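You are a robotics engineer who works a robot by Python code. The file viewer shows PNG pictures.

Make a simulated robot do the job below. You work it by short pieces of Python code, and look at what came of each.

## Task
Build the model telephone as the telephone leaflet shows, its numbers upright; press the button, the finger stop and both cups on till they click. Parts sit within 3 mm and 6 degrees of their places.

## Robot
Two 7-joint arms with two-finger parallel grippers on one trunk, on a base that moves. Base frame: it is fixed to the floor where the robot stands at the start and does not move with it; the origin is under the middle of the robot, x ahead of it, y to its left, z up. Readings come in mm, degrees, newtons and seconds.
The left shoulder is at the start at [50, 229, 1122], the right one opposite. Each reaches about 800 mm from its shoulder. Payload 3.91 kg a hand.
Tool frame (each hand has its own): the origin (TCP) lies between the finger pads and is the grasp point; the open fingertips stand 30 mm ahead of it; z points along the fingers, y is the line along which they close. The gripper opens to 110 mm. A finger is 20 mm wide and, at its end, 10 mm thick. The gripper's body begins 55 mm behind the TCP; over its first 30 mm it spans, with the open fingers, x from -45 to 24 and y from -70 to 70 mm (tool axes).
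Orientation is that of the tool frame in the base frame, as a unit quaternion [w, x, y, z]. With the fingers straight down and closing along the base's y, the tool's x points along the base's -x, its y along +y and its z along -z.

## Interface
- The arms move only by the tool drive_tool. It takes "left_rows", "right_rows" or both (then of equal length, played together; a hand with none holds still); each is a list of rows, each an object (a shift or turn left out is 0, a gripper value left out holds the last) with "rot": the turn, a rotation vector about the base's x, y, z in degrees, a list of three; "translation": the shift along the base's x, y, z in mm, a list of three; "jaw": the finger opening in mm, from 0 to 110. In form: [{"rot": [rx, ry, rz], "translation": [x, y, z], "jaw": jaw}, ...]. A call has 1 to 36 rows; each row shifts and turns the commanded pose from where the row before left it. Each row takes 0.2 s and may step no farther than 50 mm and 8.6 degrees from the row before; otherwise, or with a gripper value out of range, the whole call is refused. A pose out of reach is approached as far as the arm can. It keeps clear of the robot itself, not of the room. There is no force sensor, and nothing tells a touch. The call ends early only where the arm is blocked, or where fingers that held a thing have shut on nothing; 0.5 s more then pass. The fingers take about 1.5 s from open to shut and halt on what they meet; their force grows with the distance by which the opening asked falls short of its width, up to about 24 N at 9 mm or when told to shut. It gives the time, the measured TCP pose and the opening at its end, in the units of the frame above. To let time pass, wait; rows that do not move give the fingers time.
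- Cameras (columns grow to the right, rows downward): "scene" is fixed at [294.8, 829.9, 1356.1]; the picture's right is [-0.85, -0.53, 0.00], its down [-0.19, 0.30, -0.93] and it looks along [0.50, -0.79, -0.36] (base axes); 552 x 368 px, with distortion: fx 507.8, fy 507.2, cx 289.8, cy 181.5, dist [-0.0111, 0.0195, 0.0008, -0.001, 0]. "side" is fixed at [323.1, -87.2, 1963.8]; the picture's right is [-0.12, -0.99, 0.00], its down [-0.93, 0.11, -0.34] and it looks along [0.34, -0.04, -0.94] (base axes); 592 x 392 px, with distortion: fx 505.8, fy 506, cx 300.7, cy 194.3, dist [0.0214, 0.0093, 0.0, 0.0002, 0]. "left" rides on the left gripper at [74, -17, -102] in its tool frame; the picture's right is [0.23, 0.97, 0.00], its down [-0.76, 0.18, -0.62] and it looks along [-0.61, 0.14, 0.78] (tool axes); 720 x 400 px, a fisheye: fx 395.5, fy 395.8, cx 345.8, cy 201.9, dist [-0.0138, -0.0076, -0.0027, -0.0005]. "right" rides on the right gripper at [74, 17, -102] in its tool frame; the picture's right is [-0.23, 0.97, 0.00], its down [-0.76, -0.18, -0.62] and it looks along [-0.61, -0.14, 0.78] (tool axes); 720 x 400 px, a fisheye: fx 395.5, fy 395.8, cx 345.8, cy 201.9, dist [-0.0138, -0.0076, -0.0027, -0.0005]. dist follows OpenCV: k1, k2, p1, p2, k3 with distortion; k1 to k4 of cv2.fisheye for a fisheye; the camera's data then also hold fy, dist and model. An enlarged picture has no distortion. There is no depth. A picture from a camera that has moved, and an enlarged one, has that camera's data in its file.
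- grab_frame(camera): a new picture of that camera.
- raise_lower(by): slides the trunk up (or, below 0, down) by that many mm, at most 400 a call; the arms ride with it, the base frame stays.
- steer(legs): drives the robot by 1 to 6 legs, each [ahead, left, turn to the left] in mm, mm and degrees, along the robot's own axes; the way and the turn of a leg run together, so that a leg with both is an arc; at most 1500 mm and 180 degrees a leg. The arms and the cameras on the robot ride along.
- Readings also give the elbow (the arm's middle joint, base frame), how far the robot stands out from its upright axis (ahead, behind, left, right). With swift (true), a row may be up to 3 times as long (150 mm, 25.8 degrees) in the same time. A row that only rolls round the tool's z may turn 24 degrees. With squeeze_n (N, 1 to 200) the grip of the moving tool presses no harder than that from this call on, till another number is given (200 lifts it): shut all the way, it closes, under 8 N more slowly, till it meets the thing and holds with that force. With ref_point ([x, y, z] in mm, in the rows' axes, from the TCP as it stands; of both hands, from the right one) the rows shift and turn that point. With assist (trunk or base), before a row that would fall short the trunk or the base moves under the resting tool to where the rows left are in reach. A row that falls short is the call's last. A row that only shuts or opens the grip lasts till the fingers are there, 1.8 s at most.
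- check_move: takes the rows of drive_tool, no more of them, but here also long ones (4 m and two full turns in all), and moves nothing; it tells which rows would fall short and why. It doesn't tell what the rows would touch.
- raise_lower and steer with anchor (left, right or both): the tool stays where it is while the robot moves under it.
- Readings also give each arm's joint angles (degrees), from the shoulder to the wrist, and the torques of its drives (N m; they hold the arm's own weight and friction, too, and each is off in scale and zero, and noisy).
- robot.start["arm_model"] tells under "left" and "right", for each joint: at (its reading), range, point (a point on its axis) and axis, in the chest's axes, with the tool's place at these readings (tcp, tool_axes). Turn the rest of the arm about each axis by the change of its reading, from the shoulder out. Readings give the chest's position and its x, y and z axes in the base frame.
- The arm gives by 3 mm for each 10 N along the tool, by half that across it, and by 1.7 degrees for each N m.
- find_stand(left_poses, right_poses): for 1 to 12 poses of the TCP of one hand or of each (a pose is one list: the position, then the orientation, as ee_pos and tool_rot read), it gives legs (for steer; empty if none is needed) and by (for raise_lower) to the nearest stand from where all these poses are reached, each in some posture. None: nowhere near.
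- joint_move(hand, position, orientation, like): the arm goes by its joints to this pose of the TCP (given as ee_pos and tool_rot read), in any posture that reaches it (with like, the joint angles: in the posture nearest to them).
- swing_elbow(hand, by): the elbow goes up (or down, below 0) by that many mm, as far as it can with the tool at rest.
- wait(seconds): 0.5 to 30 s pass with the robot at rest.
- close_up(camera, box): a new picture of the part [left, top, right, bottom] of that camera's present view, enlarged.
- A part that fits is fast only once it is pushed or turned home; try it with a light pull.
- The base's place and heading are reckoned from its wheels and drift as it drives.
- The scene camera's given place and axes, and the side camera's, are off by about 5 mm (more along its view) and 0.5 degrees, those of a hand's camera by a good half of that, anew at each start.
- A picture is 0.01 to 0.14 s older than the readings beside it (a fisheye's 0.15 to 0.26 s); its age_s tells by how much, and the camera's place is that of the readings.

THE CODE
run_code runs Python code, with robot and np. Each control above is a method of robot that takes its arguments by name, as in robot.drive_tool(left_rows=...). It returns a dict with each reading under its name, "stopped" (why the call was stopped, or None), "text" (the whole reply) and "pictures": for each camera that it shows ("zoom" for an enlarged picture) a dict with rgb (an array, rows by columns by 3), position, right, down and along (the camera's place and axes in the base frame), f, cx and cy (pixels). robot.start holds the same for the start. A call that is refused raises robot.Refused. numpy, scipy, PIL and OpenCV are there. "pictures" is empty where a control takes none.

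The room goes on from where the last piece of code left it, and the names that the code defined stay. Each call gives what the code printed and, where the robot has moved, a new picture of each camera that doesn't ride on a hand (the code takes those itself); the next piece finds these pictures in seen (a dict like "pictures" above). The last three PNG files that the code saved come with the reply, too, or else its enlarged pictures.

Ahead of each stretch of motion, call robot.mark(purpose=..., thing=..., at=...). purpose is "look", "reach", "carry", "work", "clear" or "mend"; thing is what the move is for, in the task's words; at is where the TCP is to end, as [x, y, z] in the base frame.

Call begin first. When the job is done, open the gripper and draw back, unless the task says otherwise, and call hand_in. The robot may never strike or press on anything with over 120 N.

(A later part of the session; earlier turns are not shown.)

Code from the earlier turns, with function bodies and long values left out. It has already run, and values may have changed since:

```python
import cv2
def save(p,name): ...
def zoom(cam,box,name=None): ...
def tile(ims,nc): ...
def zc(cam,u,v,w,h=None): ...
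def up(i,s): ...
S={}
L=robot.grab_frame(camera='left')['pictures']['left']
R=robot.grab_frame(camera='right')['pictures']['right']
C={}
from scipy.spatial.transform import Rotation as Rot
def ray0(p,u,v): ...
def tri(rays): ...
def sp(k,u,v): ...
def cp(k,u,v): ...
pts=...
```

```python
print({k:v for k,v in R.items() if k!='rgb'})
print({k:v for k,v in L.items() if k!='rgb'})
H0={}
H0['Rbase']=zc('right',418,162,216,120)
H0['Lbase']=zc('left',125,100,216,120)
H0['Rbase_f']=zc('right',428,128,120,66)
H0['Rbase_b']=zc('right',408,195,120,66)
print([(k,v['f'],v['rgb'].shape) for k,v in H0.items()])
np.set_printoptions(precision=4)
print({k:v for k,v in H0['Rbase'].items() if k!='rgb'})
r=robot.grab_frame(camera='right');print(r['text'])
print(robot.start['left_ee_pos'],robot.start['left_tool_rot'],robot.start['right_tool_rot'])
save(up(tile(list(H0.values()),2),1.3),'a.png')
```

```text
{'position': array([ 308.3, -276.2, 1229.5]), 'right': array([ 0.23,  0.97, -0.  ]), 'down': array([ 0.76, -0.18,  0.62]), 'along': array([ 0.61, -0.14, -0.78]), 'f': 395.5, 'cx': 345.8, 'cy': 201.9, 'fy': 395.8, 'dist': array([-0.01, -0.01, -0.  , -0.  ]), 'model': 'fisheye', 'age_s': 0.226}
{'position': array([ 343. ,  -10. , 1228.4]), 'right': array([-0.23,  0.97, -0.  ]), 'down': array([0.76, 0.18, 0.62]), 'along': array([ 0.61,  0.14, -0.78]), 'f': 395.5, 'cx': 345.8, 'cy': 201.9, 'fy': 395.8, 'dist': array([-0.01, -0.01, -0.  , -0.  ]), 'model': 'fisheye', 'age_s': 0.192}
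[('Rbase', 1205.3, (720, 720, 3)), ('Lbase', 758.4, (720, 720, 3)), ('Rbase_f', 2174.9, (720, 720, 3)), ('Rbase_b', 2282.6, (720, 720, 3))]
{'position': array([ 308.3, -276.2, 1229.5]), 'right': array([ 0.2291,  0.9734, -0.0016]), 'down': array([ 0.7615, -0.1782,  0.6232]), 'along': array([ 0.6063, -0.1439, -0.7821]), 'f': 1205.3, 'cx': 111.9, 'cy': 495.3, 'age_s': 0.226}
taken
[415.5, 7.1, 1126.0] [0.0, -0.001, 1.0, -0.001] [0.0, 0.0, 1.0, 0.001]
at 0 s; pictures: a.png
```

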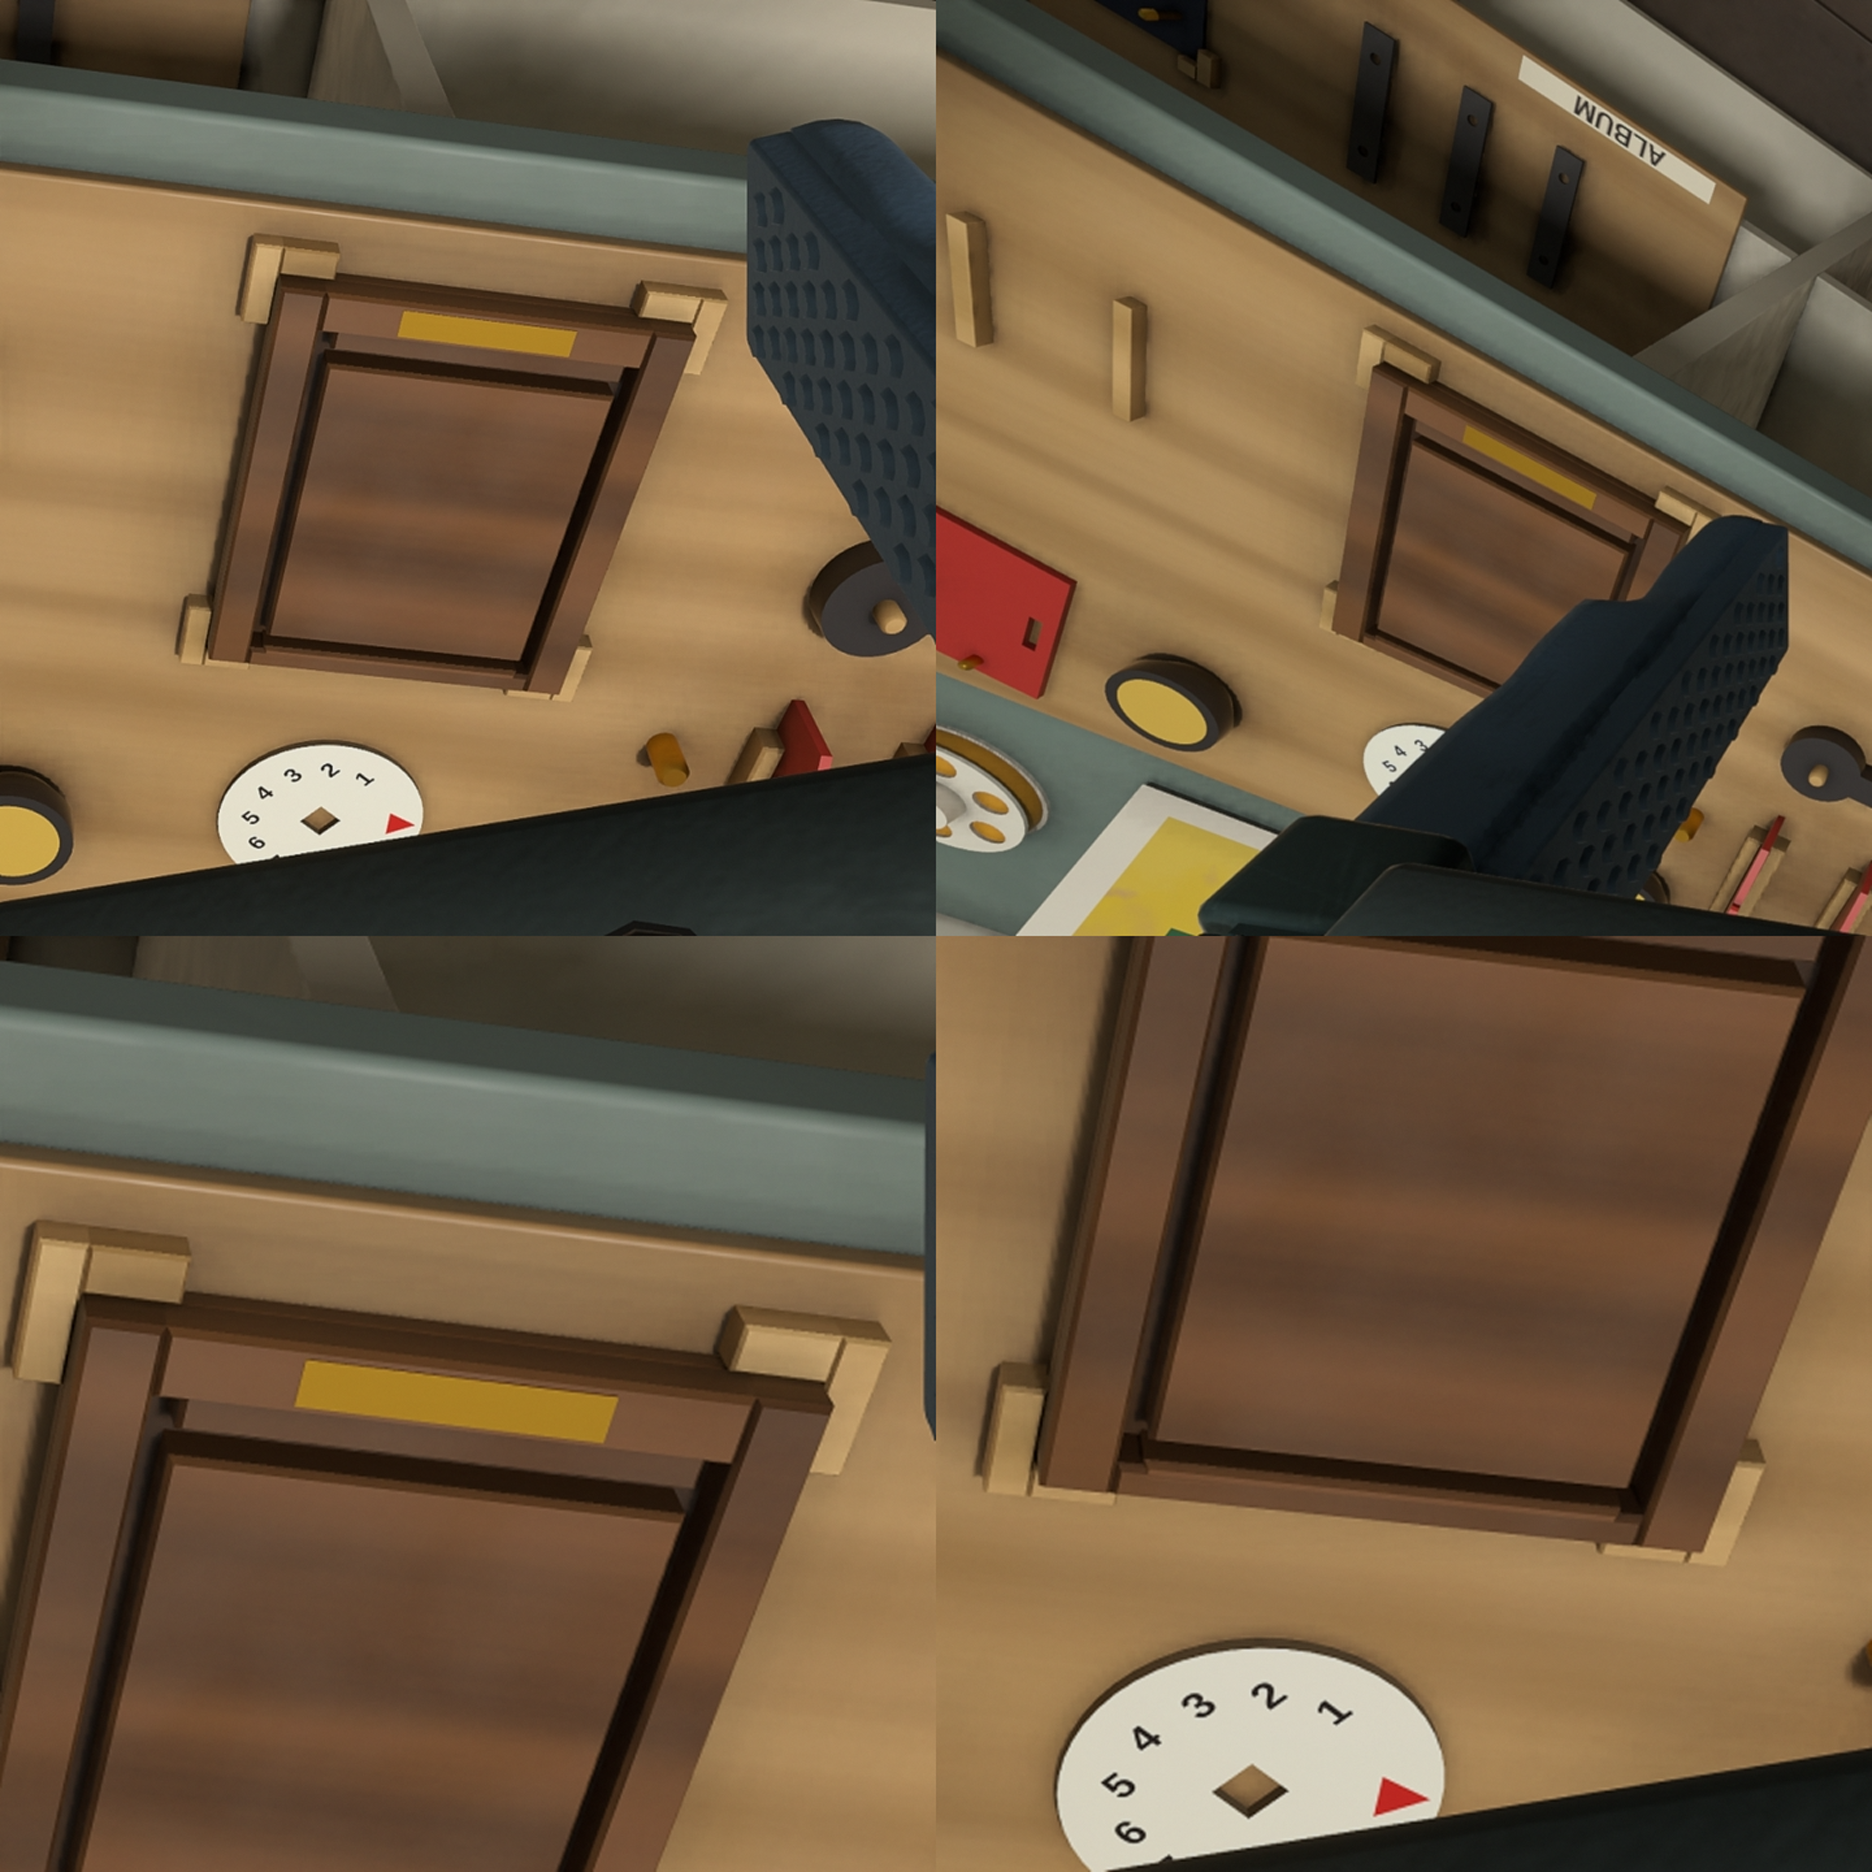

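```python
np.set_printoptions(precision=2,suppress=True)
TH=np.radians(-20.5)
RB=Rot.from_euler('z',TH).as_matrix()
def B(p): return RB@np.array(p,float)
def toB(p): return RB.T@np.array(p,float)
def onz(r,z):
    o,d=r;return o+d*(z-o[2])/d[2]
for k,(a,b) in pts.items():
    X,e=tri([ray0(*a),ray0(*b)]);print(k,toB(X))
# bench edge
for u,v in [(0,88),(700,182)]:
    print('bench',toB(onz(ray0(H0['Rbase'],u/1.3,v/1.3),801)))
for u,v in [(0,168),(700,258)]:
    print('board',toB(onz(ray0(H0['Rbase'],u/1.3,v/1.3),809)))
s0=robot.start['pictures']['side'];c0=robot.start['pictures']['scene']
for nm,a,b in [('poster_tl',(333,46),(280,122)),('poster_tr',(470,57),(366,106)),('poster_br',(436,169),(391,191)),('leaf_br',(245,127),(249,239)),('leaf_bl',(88,93),(60,303))]:
    print(nm,toB(tri([ray0(s0,*a),ray0(c0,*b)])[0]))
R0=np.diag([-1.,1,-1])
def q_of(Rm):
    q=Rot.from_matrix(Rm).as_quat();return [float(q[3]),float(q[0]),float(q[1]),float(q[2])]
def R_of(q): return Rot.from_quat([q[1],q[2],q[3],q[0]]).as_matrix()
def Rz(d): return Rot.from_euler('z',d,degrees=True).as_matrix()
def Ry(d): return Rot.from_euler('y',d,degrees=True).as_matrix()
def Rx(d): return Rot.from_euler('x',d,degrees=True).as_matrix()
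def pose(p,yaw,tilt=0): return [float(x) for x in B(p)]+q_of(RB@Ry(-tilt)@Rz(yaw)@R0)
r=robot.find_stand(left_poses=[pose([817,258,880],-90),pose([770,300,842],0),pose([650,-75,870],0),pose([620,-31,910],0,25)],right_poses=[pose([793,-258,840],-90),pose([790,-37,840],0),pose([663,125,860],0),pose([620,-31,890],90,25)])
print(r['text'])
```

```text
board_bl [852.63 334.17 806.39]
back_tl [815.77 300.47 889.06]
back_tr [816.36 215.7  888.86]
back_bl [815.4  300.69 810.22]
back_br [815.55 216.14 809.76]
front_tl [735.54 301.04 840.78]
front_tr [736.1  215.91 840.03]
front_bl [734.94 301.26 810.66]
front_br [735.39 216.35 809.72]
button [770.5  300.52 822.53]
stop [739.63  78.29 827.2 ]
s1_fb [711.91 175.73 810.64]
s2_fb [712.25 120.61 810.23]
s1_ft [711.97 175.42 839.78]
s1_knee [793.14 175.21 877.5 ]
s1_horn [794.84 175.11 909.01]
disc [790.47 -36.92 812.28]
cup2 [ 798.67 -151.14  828.99]
axle [ 793.04 -258.27  834.5 ]
pin [ 831.65 -236.18  820.32]
pl_a [ 843.46 -213.63  812.33]
pl_b [ 824.48 -318.29  812.53]
pl_c [ 742.79 -303.38  811.44]
pl_d [ 760.81 -198.25  812.66]
wheel [ 655.96 -292.6   825.5 ]
peg1 [663.37 274.84 830.64]
peg2 [662.81 124.51 830.16]
gold_a [584.42  -5.88 825.05]
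gold_b [583.78 -56.19 825.54]
gold_c [576.62 -56.11 825.22]
gold_d [577.14  -5.63 824.71]
bench [ 537.09 -172.08  801.  ]
bench [538.45  26.27 801.  ]
board [ 556.28 -170.16  809.  ]
board [557.35  30.75 809.  ]
poster_tl [1016.31  126.35 1032.1 ]
poster_tr [1032.59 -176.84 1040.1 ]
poster_br [ 888.56 -177.08  806.94]
leaf_br [886.   313.89 807.42]
leaf_bl [880.13 736.66 811.1 ]
legs: [[225.0, -75.0, 0.0], [0.0, 0.0, -15.0]]
by: 0.0
at 0 s; pictures: scene, side
```

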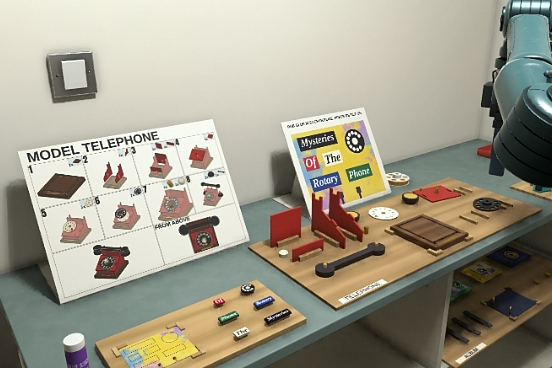

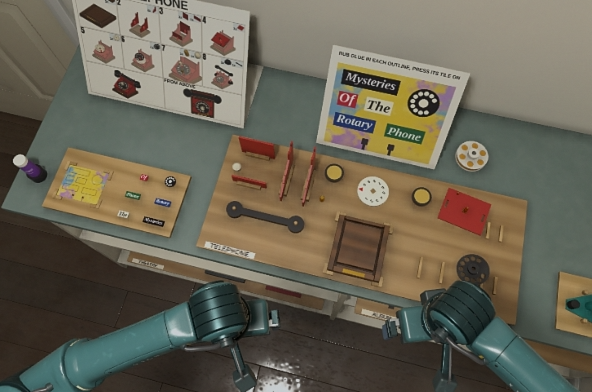

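```python
AM=robot.start['arm_model']
def fk(h,q,full=False):
    m=AM[h];Rr=np.eye(3);t=np.zeros(3);P=[];A=[]
    for i in range(7):
        p=np.array(m['point'][i]);a=np.array(m['axis'][i]);a=a/np.linalg.norm(a)
        P.append(Rr@p+t);A.append(Rr@a)
        Ri=cv2.Rodrigues(a*np.radians(q[i]-m['at'][i]))[0]
        t=t+Rr@(p-Ri@p);Rr=Rr@Ri
    X=Rr@np.array(m['tcp'])+t;Rt=Rr@np.array(m['tool_axes']).T
    return (X,Rt,np.array(P),np.array(A)) if full else (X,Rt)
def rv(Rm): return Rot.from_matrix(Rm).as_rotvec()
def ik(h,X,Rt,q0,it=60,center=0.02):
    q=np.array(q0,float);rg=np.array(AM[h]['range']);mid=rg.mean(1);hw=(rg[:,1]-rg[:,0])/2
    for k in range(it):
        x,r,P,A=fk(h,q,True)
        e=np.r_[X-x,200*rv(Rt@r.T)]
        J=np.vstack([np.cross(A,x-P).T,200*A.T])
        Ji=J.T@np.linalg.inv(J@J.T+100*np.eye(6))
        dq=Ji@e
        if k<it-8:
            s=(q-mid)/hw
            dq+=(np.eye(7)-Ji@J)@(-center*s**5*5)
        dq=np.degrees(dq);n=np.abs(dq).max()
        if n>12:dq*=12/n
        q=np.clip(q+dq,rg[:,0],rg[:,1])
    x,r=fk(h,q)
    return q,np.linalg.norm(np.r_[X-x,200*rv(Rt@r.T)])
def margin(h,q):
    rg=np.array(AM[h]['range']);return np.minimum(q-rg[:,0],rg[:,1]-q).min()
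def TR(yaw,tilt=0): return Ry(-tilt)@Rz(yaw)@R0   # in board axes
def simpath(h,q,chest,seq,n=8):
    prev=None
    for nm,p,yaw,tilt in seq:
        cur=np.r_[p,yaw,tilt].astype(float)
        for s in ([1] if prev is None else np.linspace(0,1,n+1)[1:]):
            c=cur if prev is None else prev+(cur-prev)*s
            q,e=ik(h,c[:3]-chest,TR(c[3],c[4]),q,it=20)
        prev=cur
        print(f'{nm:10s}',np.round(q),'err %.1f marg %.0f'%(e,margin(h,q)),'elbow',np.round(fk(h,q,True)[2][3]+chest))
    return q
ch=np.array([215,0,1121.])
q=simpath('left',AM['left']['at'],ch,[('start',[631,7,1126],0,0),('s2',[780,118,890],0,0),('s2p',[655,-76,895],0,0),('s1',[780,173,890],0,0),('s1p',[655,14,895],0,0),('back',[817,258,895],-90,0),('backp',[700,-31,900],-90,0),('front',[737,258,855],-90,0),('frontp',[595,-31,860],-90,0),('button',[770,300,842],0,0),('buttonp',[615,-31,915],0,25),('cup1',[795,75,845],0,0),('bar',[663,215,842],-90,0)])
q=simpath('right',AM['right']['at'],ch,[('start',[597,-292,1126],0,0),('plate',[793,-258,840],-100,0),('platep',[620,-31,890],90,25),('disc',[790,-37,840],-30,0),('discp',[620,-31,895],90,25),('wheel',[656,-292,850],0,0),('cup2',[798,-151,845],0,0),('peg2',[663,125,860],0,0)])
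```

```text
start      [ 115.   14.  -86.   87.  -66.  101. -104.] err 0.0 marg 14 elbow [ 541.  287. 1251.]
s2         [  91.   21. -101.   68.  -85.   81. -133.] err 0.0 marg 34 elbow [ 562.  320. 1124.]
s2p        [  92.    0.  -99.   79.  -86.   81. -102.] err 0.0 marg 23 elbow [ 575.  210. 1129.]
s1         [  90.   28.  -98.   71.  -87.   82. -138.] err 0.0 marg 33 elbow [ 547.  359. 1119.]
s1p        [  93.   16. -100.   94.  -88.   81. -103.] err 0.0 marg 34 elbow [ 568.  298. 1132.]
back       [  88.   31.  -93.   58.  -89.   85. -172.] err 248.8 marg 0 elbow [ 540.  374. 1109.]
backp      [  89.    6.  -95.   75.  -89.   85. -172.] err 100.2 marg 0 elbow [ 575.  242. 1115.]
front      [  88.   44. -101.   85.  -90.   78. -172.] err 201.3 marg 0 elbow [ 500.  432. 1110.]
frontp     [  92.    9. -105.   99.  -91.   75. -172.] err 28.5 marg 0 elbow [ 574.  259. 1125.]
button     [  84.   43.  -97.   72.  -91.   78. -151.] err 0.0 marg 21 elbow [ 504.  426. 1093.]
buttonp    [  98.    9. -103.  112. -112.   82.  -74.] err 0.0 marg 32 elbow [ 572.  259. 1159.]
cup1       [  85.   11.  -98.   55.  -89.   80. -135.] err 0.0 marg 34 elbow [ 571.  269. 1089.]
bar        [  93.   47. -111.  104.  -92.   72. -172.] err 143.2 marg 0 elbow [ 491.  442. 1127.]
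start      [ -21.  128.   40.  108.  -53.   90. -142.] err 0.0 marg 19 elbow [ 352. -465. 1303.]
plate      [-66. 147.  38.  68. -54.  57. -56.] err 100.9 marg 0 elbow [ 515. -388. 1215.]
platep     [ -66.  147.   62.  123. -114.   69. -158.] err 126.8 marg 0 elbow [ 515. -383. 1222.]
disc       [-66. 147.  55.  74. -66.  60. -96.] err 253.8 marg 0 elbow [ 515. -384. 1220.]
discp      [ -66.  147.   63.  123. -113.   69. -159.] err 123.6 marg 0 elbow [ 515. -383. 1222.]
wheel      [ -59.  135.   31.  105.  -74.   51. -137.] err 0.0 marg 7 elbow [ 469. -439. 1224.]
cup2       [ -66.  147.   48.   70.  -61.   59. -141.] err 168.9 marg 0 elbow [ 515. -385. 1218.]
peg2       [-66. 147.  66.  94. -78.  61. -90.] err 319.8 marg 0 elbow [ 515. -383. 1223.]
at 0 s; pictures: none, as the robot has not moved
```

```python
import time,pickle
def mosaic(ps,f=None):
    f=f or float(np.median([p['f'] for p in ps]))
    ex=np.array([[-p['cx']/p['f'],(p['rgb'].shape[1]-p['cx'])/p['f'],-p['cy']/p['f'],(p['rgb'].shape[0]-p['cy'])/p['f']] for p in ps])
    cx=np.ceil(-ex[:,0].min()*f);cy=np.ceil(-ex[:,2].min()*f)
    W=int(ex[:,1].max()*f+cx);Hh=int(ex[:,3].max()*f+cy)
    acc=np.zeros((Hh,W,3),np.float32);wt=np.zeros((Hh,W),np.float32)
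    for p in ps:
        s=f/p['f'];M=np.array([[s,0,cx-s*p['cx']],[0,s,cy-s*p['cy']]])
        h,w=p['rgb'].shape[:2]
        m=np.minimum.outer(np.minimum(np.arange(h),np.arange(h)[::-1]),np.minimum(np.arange(w),np.arange(w)[::-1])).astype(np.float32)
        m=np.clip(m-1,0,30)
        mm=cv2.warpAffine(m,M,(W,Hh))
        acc+=cv2.warpAffine(p['rgb'].astype(np.float32),M,(W,Hh),flags=cv2.INTER_CUBIC)*mm[...,None];wt+=mm
    o=dict(ps[0]);o.update(rgb=np.clip(acc/np.maximum(wt,1e-6)[...,None]+.5,0,255).astype(np.uint8),f=f,cx=float(cx),cy=float(cy))
    return o
def grid(cam,box,w,h,ov=8):
    nx=int(np.ceil((box[2]-box[0]-ov)/(w-ov)));ny=int(np.ceil((box[3]-box[1]-ov)/(h-ov)))
    xs=np.linspace(box[0],box[2]-w,nx) if nx>1 else [(box[0]+box[2]-w)/2]
    ys=np.linspace(box[1],box[3]-h,ny) if ny>1 else [(box[1]+box[3]-h)/2]
    return [zoom(cam,[int(x),int(y),int(x)+w,int(y)+h]) for y in ys for x in xs]
t=time.time()
gs=grid('side',[30,0,592,340],96,64);print(len(gs),time.time()-t)
gc=grid('scene',[10,100,552,368],90,60);print(len(gc),time.time()-t)
MS=mosaic(gs);MC=mosaic(gc);print(MS['rgb'].shape,MC['rgb'].shape,time.time()-t)
save(cv2.resize(MS['rgb'],None,fx=.5,fy=.5,interpolation=cv2.INTER_AREA),'a.png');save(cv2.resize(MC['rgb'],None,fx=.5,fy=.5,interpolation=cv2.INTER_AREA),'b.png')
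```

```text
42 21.961796760559082
35 39.044185400009155
(2084, 3439, 3) (1652, 3327, 3) 51.08748173713684
at 0 s; pictures: a.png, b.png
```

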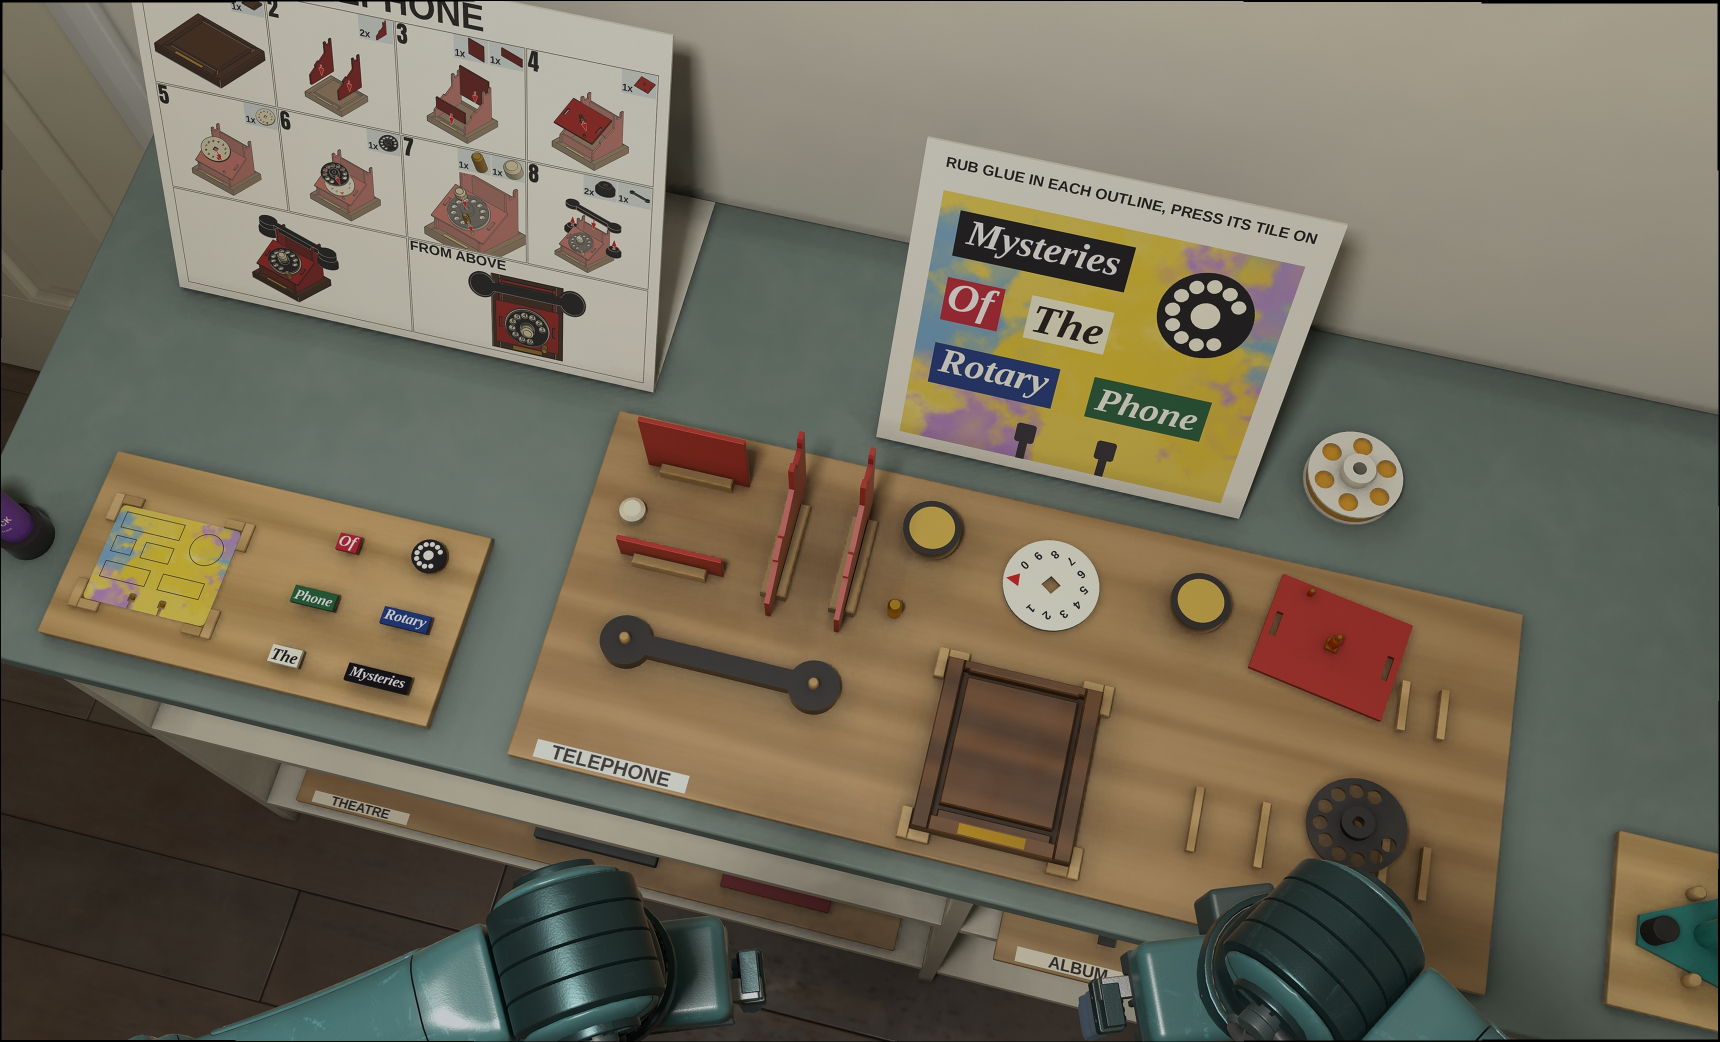

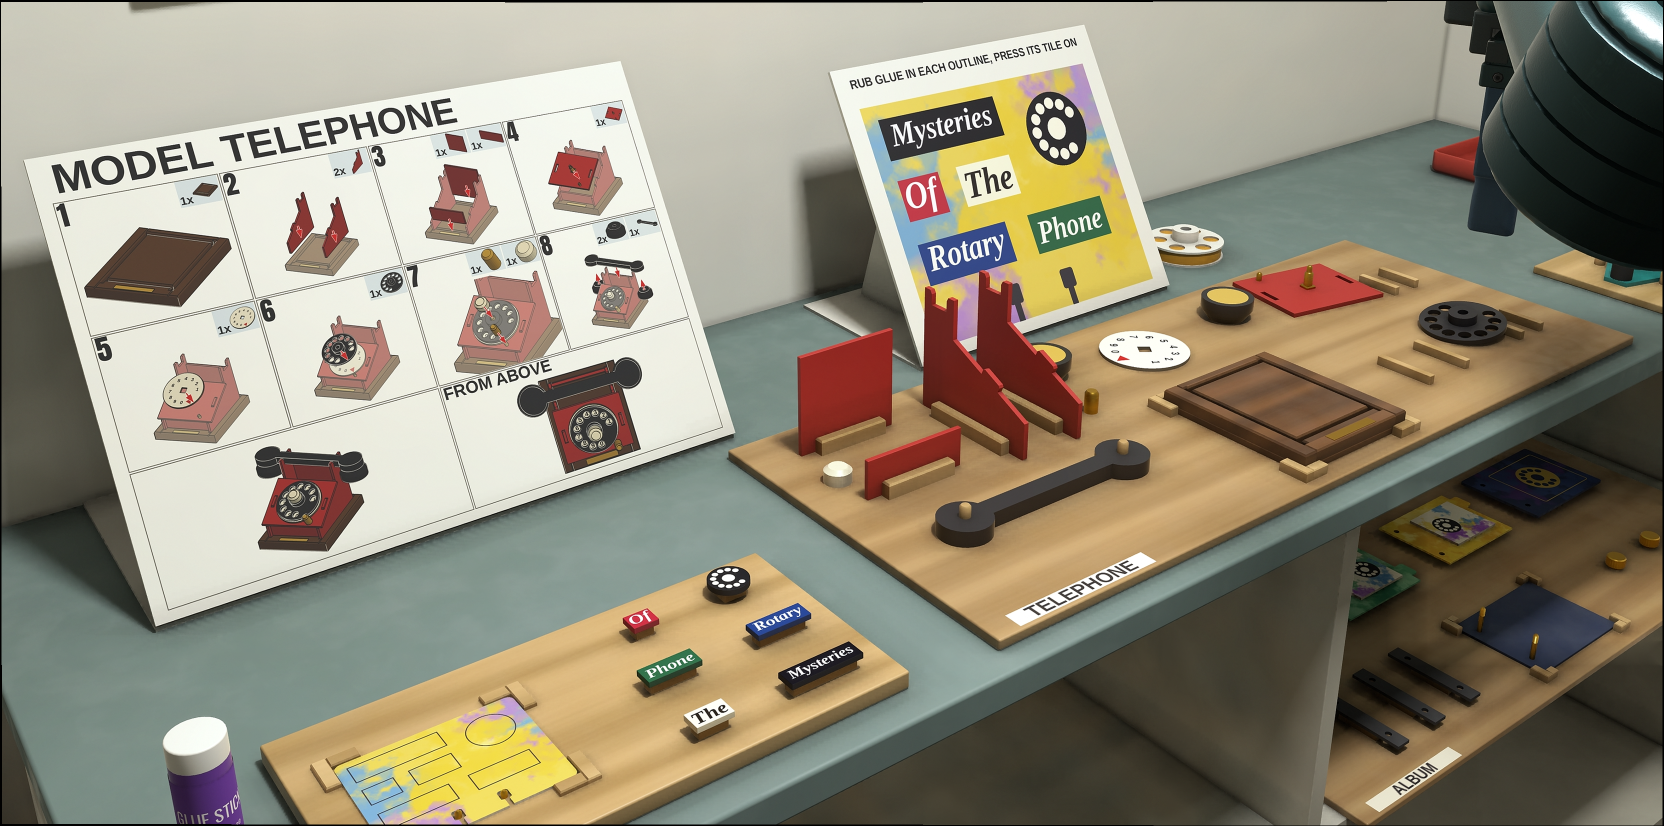

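```python
SH={}   # shots
last=robot.start
STAND=0
def reg(name,cam,ims):
    p=ims[0]
    Rc=np.array([p['right'],p['down'],p['along']]).T
    U,_,Vt=np.linalg.svd(Rc);Rc=U@Vt
    SH[name]=dict(name=name,cam=cam,ims=ims,R=RB.T@Rc,o=toB(p['position']),stand=STAND,read={k:v for k,v in last.items() if k not in('pictures','text','arm_model')})
    return SH[name]
reg('S0','side',[MS]);reg('C0','scene',[MC])
g=grid('right',[120,80,720,270],110,110,ov=10);print(len(g),[round(p['f']) for p in g])
reg('R0','right',g)
g=grid('left',[0,30,520,330],110,110,ov=10);print(len(g),[round(p['f']) for p in g])
reg('L0','left',g)
robot.mark(purpose='reach',thing='telephone parts on the bench',at=[float(x) for x in B([626,7,1126])])
last=robot.steer(legs=[[207.7,-37.6,-20.5]]);print(last['text']);STAND=1
L=robot.grab_frame(camera='left')['pictures']['left'];R=robot.grab_frame(camera='right')['pictures']['right']
save(up(tile([L,R],1),1.5),'c.png')
```

```text
12 [1935, 2380, 2453, 2181, 1626, 951, 2040, 2449, 2534, 2273, 1738, 1053]
18 [1019, 1568, 2045, 2254, 2267, 2082, 1246, 1803, 2244, 2499, 2514, 2279, 1136, 1691, 2152, 2412, 2423, 2187]
clock: 1.5
left_ee_pos: [588.8, -216.1, 1124.5]
left_tool_rot: [-0.001, 0.179, 0.984, 0.0]
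left_finger_gap: 110.1
left_joint angles: [108.0, 13.3, -77.0, 86.9, -72.7, 107.5, -101.8]
left_joint torques: [14.3, 1.57, 5.95, -1.28, 0.09, -0.04, 0.0]
left_elbow: [614.5, 67.3, 1220.6]
right_ee_pos: [451.0, -484.0, 1126.2]
right_tool_rot: [0.0, 0.18, 0.984, 0.0]
right_finger_gap: 109.8
right_joint angles: [-18.7, 129.4, 36.2, 108.4, -51.3, 88.5, -143.1]
right_joint torques: [6.86, 8.42, 3.93, -5.33, 0.02, 0.12, -0.09]
right_elbow: [156.8, -550.4, 1311.2]
trunk travel left (down, up): [-342.0, 161.0]
robot x, y, heading: [197.0, -73.4, -20.7]
stands out: [463.0, 295.0, 344.0, 537.0]
chest position: [197.5, -74.7, 1121.8]
chest axes: [[0.9357, -0.3528, -0.002], [0.3528, 0.9357, 0.0008], [0.0016, -0.0014, 1.0]]
at 2 s; pictures: scene, side, c.png
```

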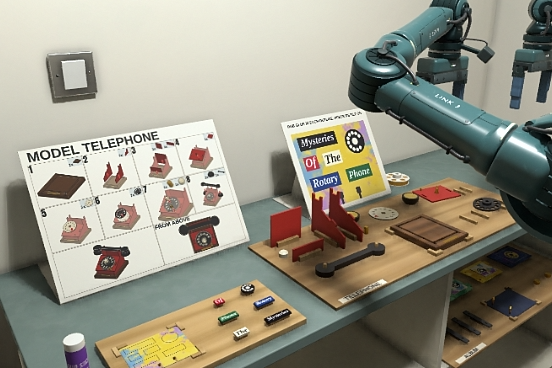

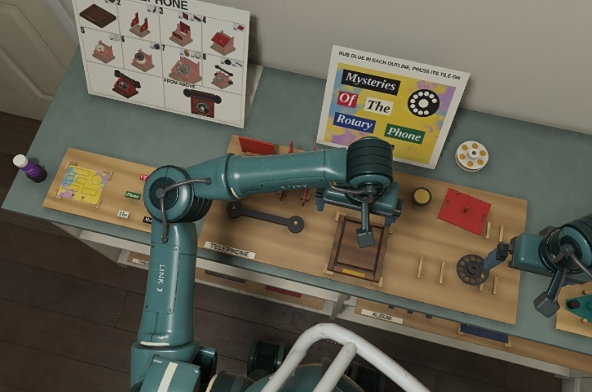

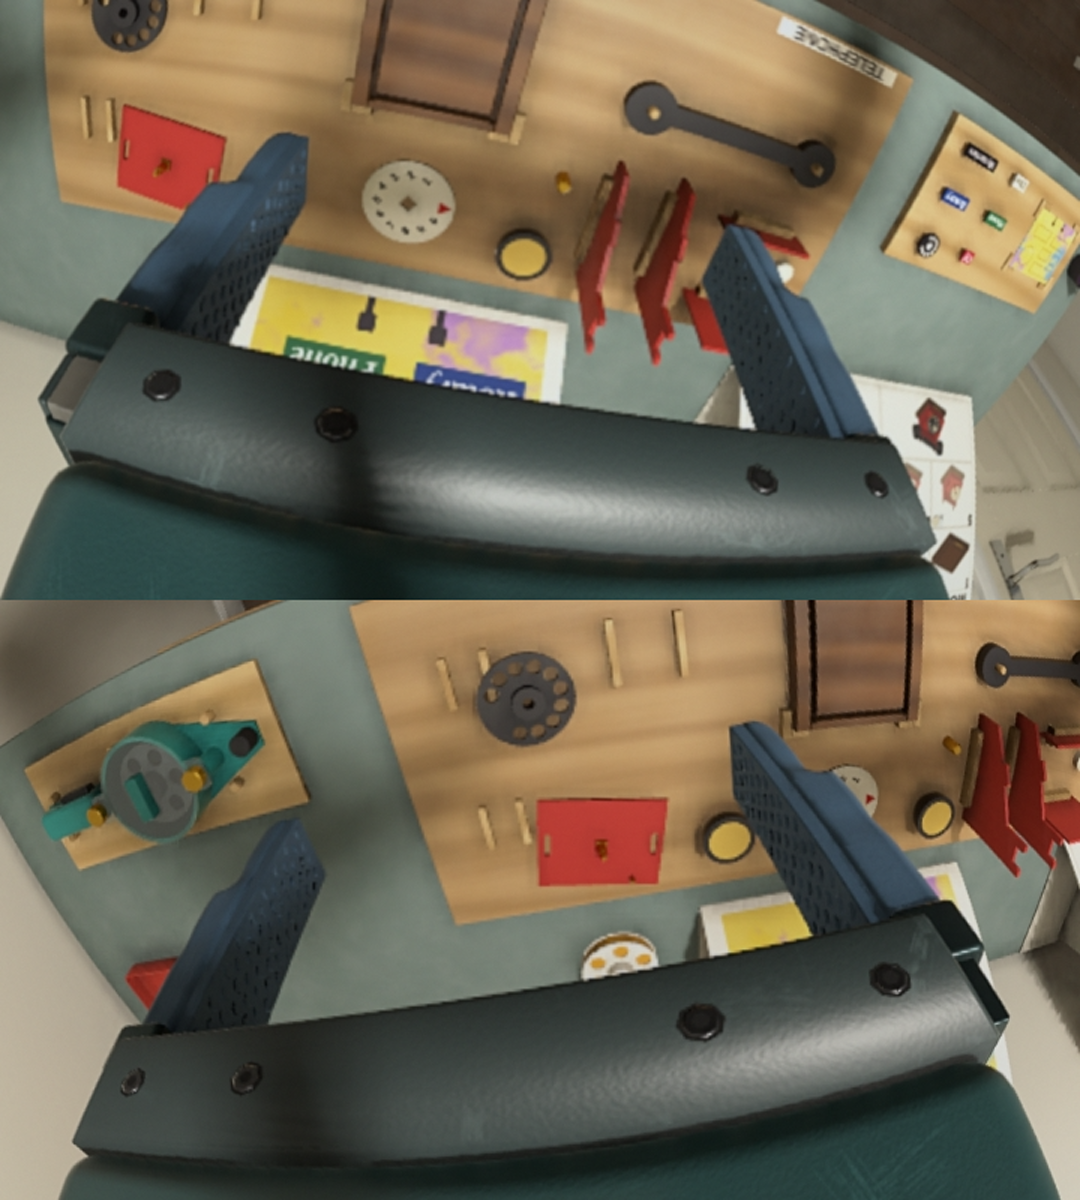

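```python
g=grid('right',[230,0,720,270],110,110,ov=10);reg('R1','right',g)
g=grid('left',[30,0,720,390],110,110,ov=10);reg('L1','left',g)
for n in ['L0','L1','R0','R1']:
    s=SH[n];h=s['cam'];Rt=RB.T@R_of(s['read'][h+'_tool_rot']);X=toB(s['read'][h+'_ee_pos'])
    print(n,Rt.T@(s['o']-X),np.round(np.degrees(rv(Rt.T@s['R'])),3))
CAL={c:np.zeros(6) for c in ['side','scene','left','right']}
CAL['st0']=np.zeros(3)
def rod(w): return cv2.Rodrigues(np.radians(np.array(w,float)))[0]
def campose(s,cal=None):
    cal=cal or CAL
    c=cal[s['cam']];Rc=s['R']@rod(c[3:]);o=s['o']+s['R']@c[:3]
    if s['cam'] in('left','right'):
        d=cal.get('n_'+s['name'])
        if d is not None: Rc=rod(d[3:])@Rc;o=o+d[:3]
        if s['stand']==0:
            d=cal['st0'];Q=rod([0,0,d[2]]);Rc=Q@Rc;o=Q@o+np.r_[d[:2],0]
    return Rc,o
def nproj(s,X,cal=None):
    Rc,o=campose(s,cal);Y=(np.asarray(X,float)-o)@Rc
    return Y[...,:2]/np.maximum(Y[...,2:3],1e-6)
def nray(s,n,cal=None):
    Rc,o=campose(s,cal);d=Rc@np.r_[n,1.];return o,d/np.linalg.norm(d)
def pn(p,u,v): return np.array([(u-p['cx'])/p['f'],(v-p['cy'])/p['f']])
def sample(s,X):
    n=nproj(s,X);sh=n.shape[:-1]
    n2=n.reshape(-1,1,2) if n.ndim==2 else n
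    out=np.zeros(n2.shape[:2]+(3,),np.float32);best=np.zeros(n2.shape[:2],np.float32)
    for p in s['ims']:
        u=(n2[...,0]*p['f']+p['cx']).astype(np.float32);v=(n2[...,1]*p['f']+p['cy']).astype(np.float32)
        h,w=p['rgb'].shape[:2]
        m=np.minimum(np.minimum(u,w-1-u),np.minimum(v,h-1-v))-1
        k=m>best
        if k.any():
            im=cv2.remap(p['rgb'].astype(np.float32) if h<800 else p['rgb'],np.clip(u,-5,w+5),np.clip(v,-5,h+5),cv2.INTER_CUBIC);out[k]=im[k];best[k]=m[k]
    return out.reshape(sh+(3,)),(best>0).reshape(sh)
def planegrid(c,e1,e2,w,h,res):
    xs=(np.arange(int(w/res))-(int(w/res)-1)/2)*res;ys=(np.arange(int(h/res))-(int(h/res)-1)/2)*res
    return np.array(c,float)+xs[None,:,None]*np.array(e1,float)+ys[:,None,None]*np.array(e2,float)
def u8(a): return np.clip(a,0,255).astype(np.uint8)
def ms(u,v): return nray(SH['S0'],pn(MS,2*u+.5,2*v+.5))
def mc(u,v): return nray(SH['C0'],pn(MC,2*u+.5,2*v+.5))
def planefit(P):
    P=np.array(P);c=P.mean(0);n=np.linalg.svd(P-c)[2][2];return c,n*np.sign(n[2])
poster=planefit([tri([ms(*a),mc(*b)])[0] for a,b in [((961,211),(879,121)),((1135,247),(993,97)),((1198,440),(1111,231)),((928,381),(931,284)),((1305,266),(1083,64))]])
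leaf=planefit([tri([ms(*a),mc(*b)])[0] for a,b in [((189,281),(168,610)),((643,382),(720,428)),((658,75),(622,100)),((174,187),(130,472))]])
print(poster,leaf)
def onplane(r,pl):
    o,d=r;c,n=pl;return o+d*((c-o)@n)/(d@n)
LM={}
UP=np.array([0,0,1.])
def addlm(name,X,n=UP,size=16,ref='S0'):
    LM[name]=dict(X=np.array(X,float),n=np.array(n,float),size=size,ref=ref,nref=nproj(SH[ref],X),alive=True)
for i,uv in enumerate([(985,240),(1105,268),(965,298),(1050,322),(1090,333),(950,362),(995,375),(1040,385),(1105,400),(1150,412),(1188,421),(1025,437),(1104,455),(1205,316),(1000,172),(1280,232),(1060,257)]): addlm('po%d'%i,onplane(ms(*uv),poster),poster[1],28)
for i,uv in enumerate([(290,260),(527,328),(540,350),(485,285),(570,300),(430,250),(490,262),(470,212),(340,178),(215,150),(583,120),(462,100),(335,75),(590,240),(163,95),(533,172),(400,35),(310,290)]): addlm('le%d'%i,onplane(ms(*uv),leaf),leaf[1],28)
def flat(name,a,b,offs=[(0,0)],size=16):
    X=tri([ms(*a),mc(*b)])[0];X=onz(ms(*a),X[2])
    for i,o in enumerate(offs): addlm(name+str(i),X+np.r_[o,0],UP,size)
flat('lab',(610,765),(1081,589),[(0,-55),(0,-36),(0,-12),(0,12),(0,36),(0,55)],18)
flat('tM',(378,678),(821,661),[(0,-12),(0,12)],13);flat('tR',(406,619),(778,618),size=13);flat('tP',(314,598),(670,664),size=13);flat('tT',(285,656),(709,713),size=13);flat('tO',(348,542),(640,617),size=13);flat('tD',(428,554),(728,577),size=18)
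flat('disc',(1051,584),(1144,349),[(20,18),(20,-18),(-20,-18),(-22,12),(0,26),(0,0)],18)
flat('gold',(991,836),(1352,428),[(0,-22),(0,22)],12)
flat('cupB',(1200,600),(1226,296),size=36)
addlm('cupA0',onz(ms(932,527),LM['cupB0']['X'][2]),UP,36)
flat('alb',(157,552),(435,770),size=30)
def basis(n):
    e1=np.array([0,-1.,0]);e1=e1-n*(e1@n);e1/=np.linalg.norm(e1);return e1,np.cross(e1,n)
def gray(a): return (a@np.array([.4,.45,.15],np.float32)).astype(np.float32)
def match(s,name,rad=8,res=0.25):
    l=LM[name];ref=SH[l['ref']];e1,e2=basis(l['n']);sz=l['size']
    X=onplane(nray(ref,l['nref']),(l['X'],l['n']))
    Rc,o=campose(s)
    if (X-o)@Rc[:,2]<10: return None
    T,ok=sample(ref,planegrid(X,e1,e2,sz,sz,res))
    I,ok2=sample(s,planegrid(X,e1,e2,sz+2*rad,sz+2*rad,res/2))
    if ok2.mean()<.5: return None
    I=cv2.resize(I,None,fx=.5,fy=.5,interpolation=cv2.INTER_AREA)
    def hp(a):
        g=gray(a);return cv2.GaussianBlur(g,(0,0),1.5)
    m=cv2.matchTemplate(hp(I),hp(T),cv2.TM_CCOEFF_NORMED)
    _,sc,_,(x,y)=cv2.minMaxLoc(m)
    if min(x,y)<1 or x>m.shape[1]-2 or y>m.shape[0]-2: return None
    w=m[y-1:y+2,x-1:x+2].astype(float)
    g=np.array([(w[1,2]-w[1,0])/2,(w[2,1]-w[0,1])/2]);hxy=(w[2,2]+w[0,0]-w[0,2]-w[2,0])/4
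    Hh=np.array([[w[1,2]+w[1,0]-2*w[1,1],hxy],[hxy,w[2,1]+w[0,1]-2*w[1,1]]])
    if np.linalg.det(Hh)<=0: return None
    d=np.clip(-np.linalg.solve(Hh,g),-1,1)
    off=(np.array([x,y])+d-(np.array(m.shape[::-1])-1)/2)*res
    return nproj(s,X+off[0]*e1+off[1]*e2),sc,off
OBS={}
def matchall(n,rad=8,th=.9,verbose=True):
    s=SH[n];o={};txt=[]
    for k,l in LM.items():
        if not l['alive'] and k not in OBS.get(n,{}): continue
        if l['ref']==n: o[k]=l['nref'];continue
        r=match(s,k,rad)
        if r and r[1]>th: o[k]=r[0];txt.append('%s(%.2f %.1f %.1f)'%(k,r[1],*r[2]))
    OBS[n]=o
    if verbose: print(n,len(o),' '.join(txt))
for n in SH: matchall(n,rad=16,th=.85)
```

```text
L0 [  72.53  -17.16 -102.37] [-32.65 -25.86  73.8 ]
L1 [  72.83  -15.72 -102.95] [-32.6  -25.67  73.74]
R0 [  73.5    16.5  -102.37] [-27.22 -34.72  98.78]
R1 [  73.69   17.55 -103.2 ] [-27.38 -34.41  98.79]
(array([962.31, -26.14, 940.16]), array([-0.86, -0.  ,  0.51])) (array([928.51, 525.11, 888.86]), array([-0.87, -0.  ,  0.49]))
S0 59 
C0 56 po0(1.00 -0.5 -0.1) po1(1.00 -0.6 -0.5) po2(1.00 -1.1 -0.1) po3(0.99 -1.1 -0.4) po4(1.00 -1.2 -0.5) po5(1.00 -1.5 0.0) po6(1.00 -1.5 -0.1) po7(0.99 -1.6 -0.3) po8(1.00 -1.8 -0.5) po9(0.99 -1.9 -0.7) po10(1.00 -2.0 -0.8) po12(1.00 -2.3 -0.7) po13(1.00 -1.1 -0.9) po14(0.98 0.1 -0.1) po15(0.99 -0.2 -1.0) po16(1.00 -0.5 -0.3) le0(0.98 1.2 0.4) le1(0.99 1.5 -1.0) le2(1.00 1.6 -1.2) le3(0.99 1.3 -0.4) le4(1.00 1.3 -0.8) le5(0.99 1.1 0.2) le6(0.99 1.2 -0.2) le7(0.98 0.9 0.4) le8(1.00 0.8 0.8) le9(0.99 0.4 1.5) le10(0.99 0.6 0.7) le11(0.99 0.4 1.1) le12(1.00 0.2 1.6) le13(0.98 1.0 -0.1) le14(0.99 0.1 2.1) le15(1.00 0.8 0.4) le16(0.99 0.1 1.8) le17(1.00 1.6 -0.1) lab0(1.00 1.2 -2.2) lab1(0.99 1.3 -2.1) lab2(0.99 1.4 -2.0) lab3(1.00 1.5 -2.0) lab4(0.99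 1.7 -1.9) lab5(1.00 1.8 -1.9) tM0(0.98 0.2 0.4) tM1(0.98 0.4 0.4) tR0(0.98 0.7 0.1) tP0(0.98 0.3 0.9) tT0(0.98 1.1 0.2) tO0(0.99 0.2 1.0) tD0(1.00 -0.0 0.7) disc0(0.96 0.4 -2.5) disc1(0.96 0.3 -2.7) disc2(0.97 0.1 -2.5) disc3(0.98 0.3 -2.5) disc4(0.99 0.3 -2.4) disc5(0.97 0.2 -2.3) gold1(0.85 -0.6 -2.1) cupB0(0.99 0.2 -3.1) alb0(0.99 2.0 0.4)
R0 19 lab0(0.99 -3.2 -0.4) lab1(0.99 -3.2 -0.3) lab2(1.00 -3.3 -0.3) lab3(0.99 -3.4 -0.2) lab4(0.99 -3.5 -0.2) lab5(0.99 -3.6 -0.2) tM0(0.98 -2.2 0.6) tM1(0.97 -2.2 0.7) tR0(0.98 -3.0 0.5) tP0(0.97 -2.2 0.8) tT0(0.98 -2.8 0.6) tO0(0.97 -2.4 0.8) disc2(0.98 -3.1 -1.4) disc3(0.99 -3.1 -1.3) disc5(0.98 -3.2 -1.4) gold0(0.99 -2.7 -1.0) gold1(1.00 -2.7 -1.0) cupB0(0.99 -3.2 -1.8) alb0(0.90 -3.5 0.9)
L0 14 po13(1.00 -5.1 0.2) lab0(0.99 -2.7 -2.4) lab1(0.98 -2.6 -2.3) lab2(1.00 -2.5 -2.3) lab3(0.99 -2.3 -2.2) lab4(0.99 -2.1 -2.1) lab5(1.00 -2.0 -2.1) tM0(0.99 -0.5 -1.0) tM1(0.98 -0.3 -1.0) tR0(0.98 -0.8 -0.7) tT0(0.99 0.0 -1.1) gold0(0.98 -4.5 -2.4) gold1(0.98 -4.2 -2.3) cupB0(0.99 -5.2 -1.6)
R1 6 lab0(0.99 5.1 -14.5) lab1(0.99 -10.0 12.8) disc3(0.87 10.9 -10.2) gold1(0.98 6.7 -9.5) cupB0(0.98 12.1 -7.7) cupA0(0.96 11.0 -12.9)
L1 15 po11(0.99 10.6 -5.0) po12(0.99 9.4 -4.3) lab0(0.99 6.2 -12.8) lab1(0.98 6.2 -13.0) lab2(0.97 6.3 -13.4) lab3(0.96 6.5 -13.9) lab4(0.96 6.7 -14.2) lab5(0.96 6.6 -14.5) disc0(0.96 8.8 -7.3) disc1(0.97 8.5 -6.7) disc2(0.98 7.8 -7.0) disc3(0.97 8.0 -7.6) disc4(0.98 8.5 -7.6) disc5(0.98 8.3 -7.1) cupA0(0.97 9.1 -9.0)
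at 2 s; pictures: 191_zoom.png, 192_zoom.png, 193_zoom.png
```

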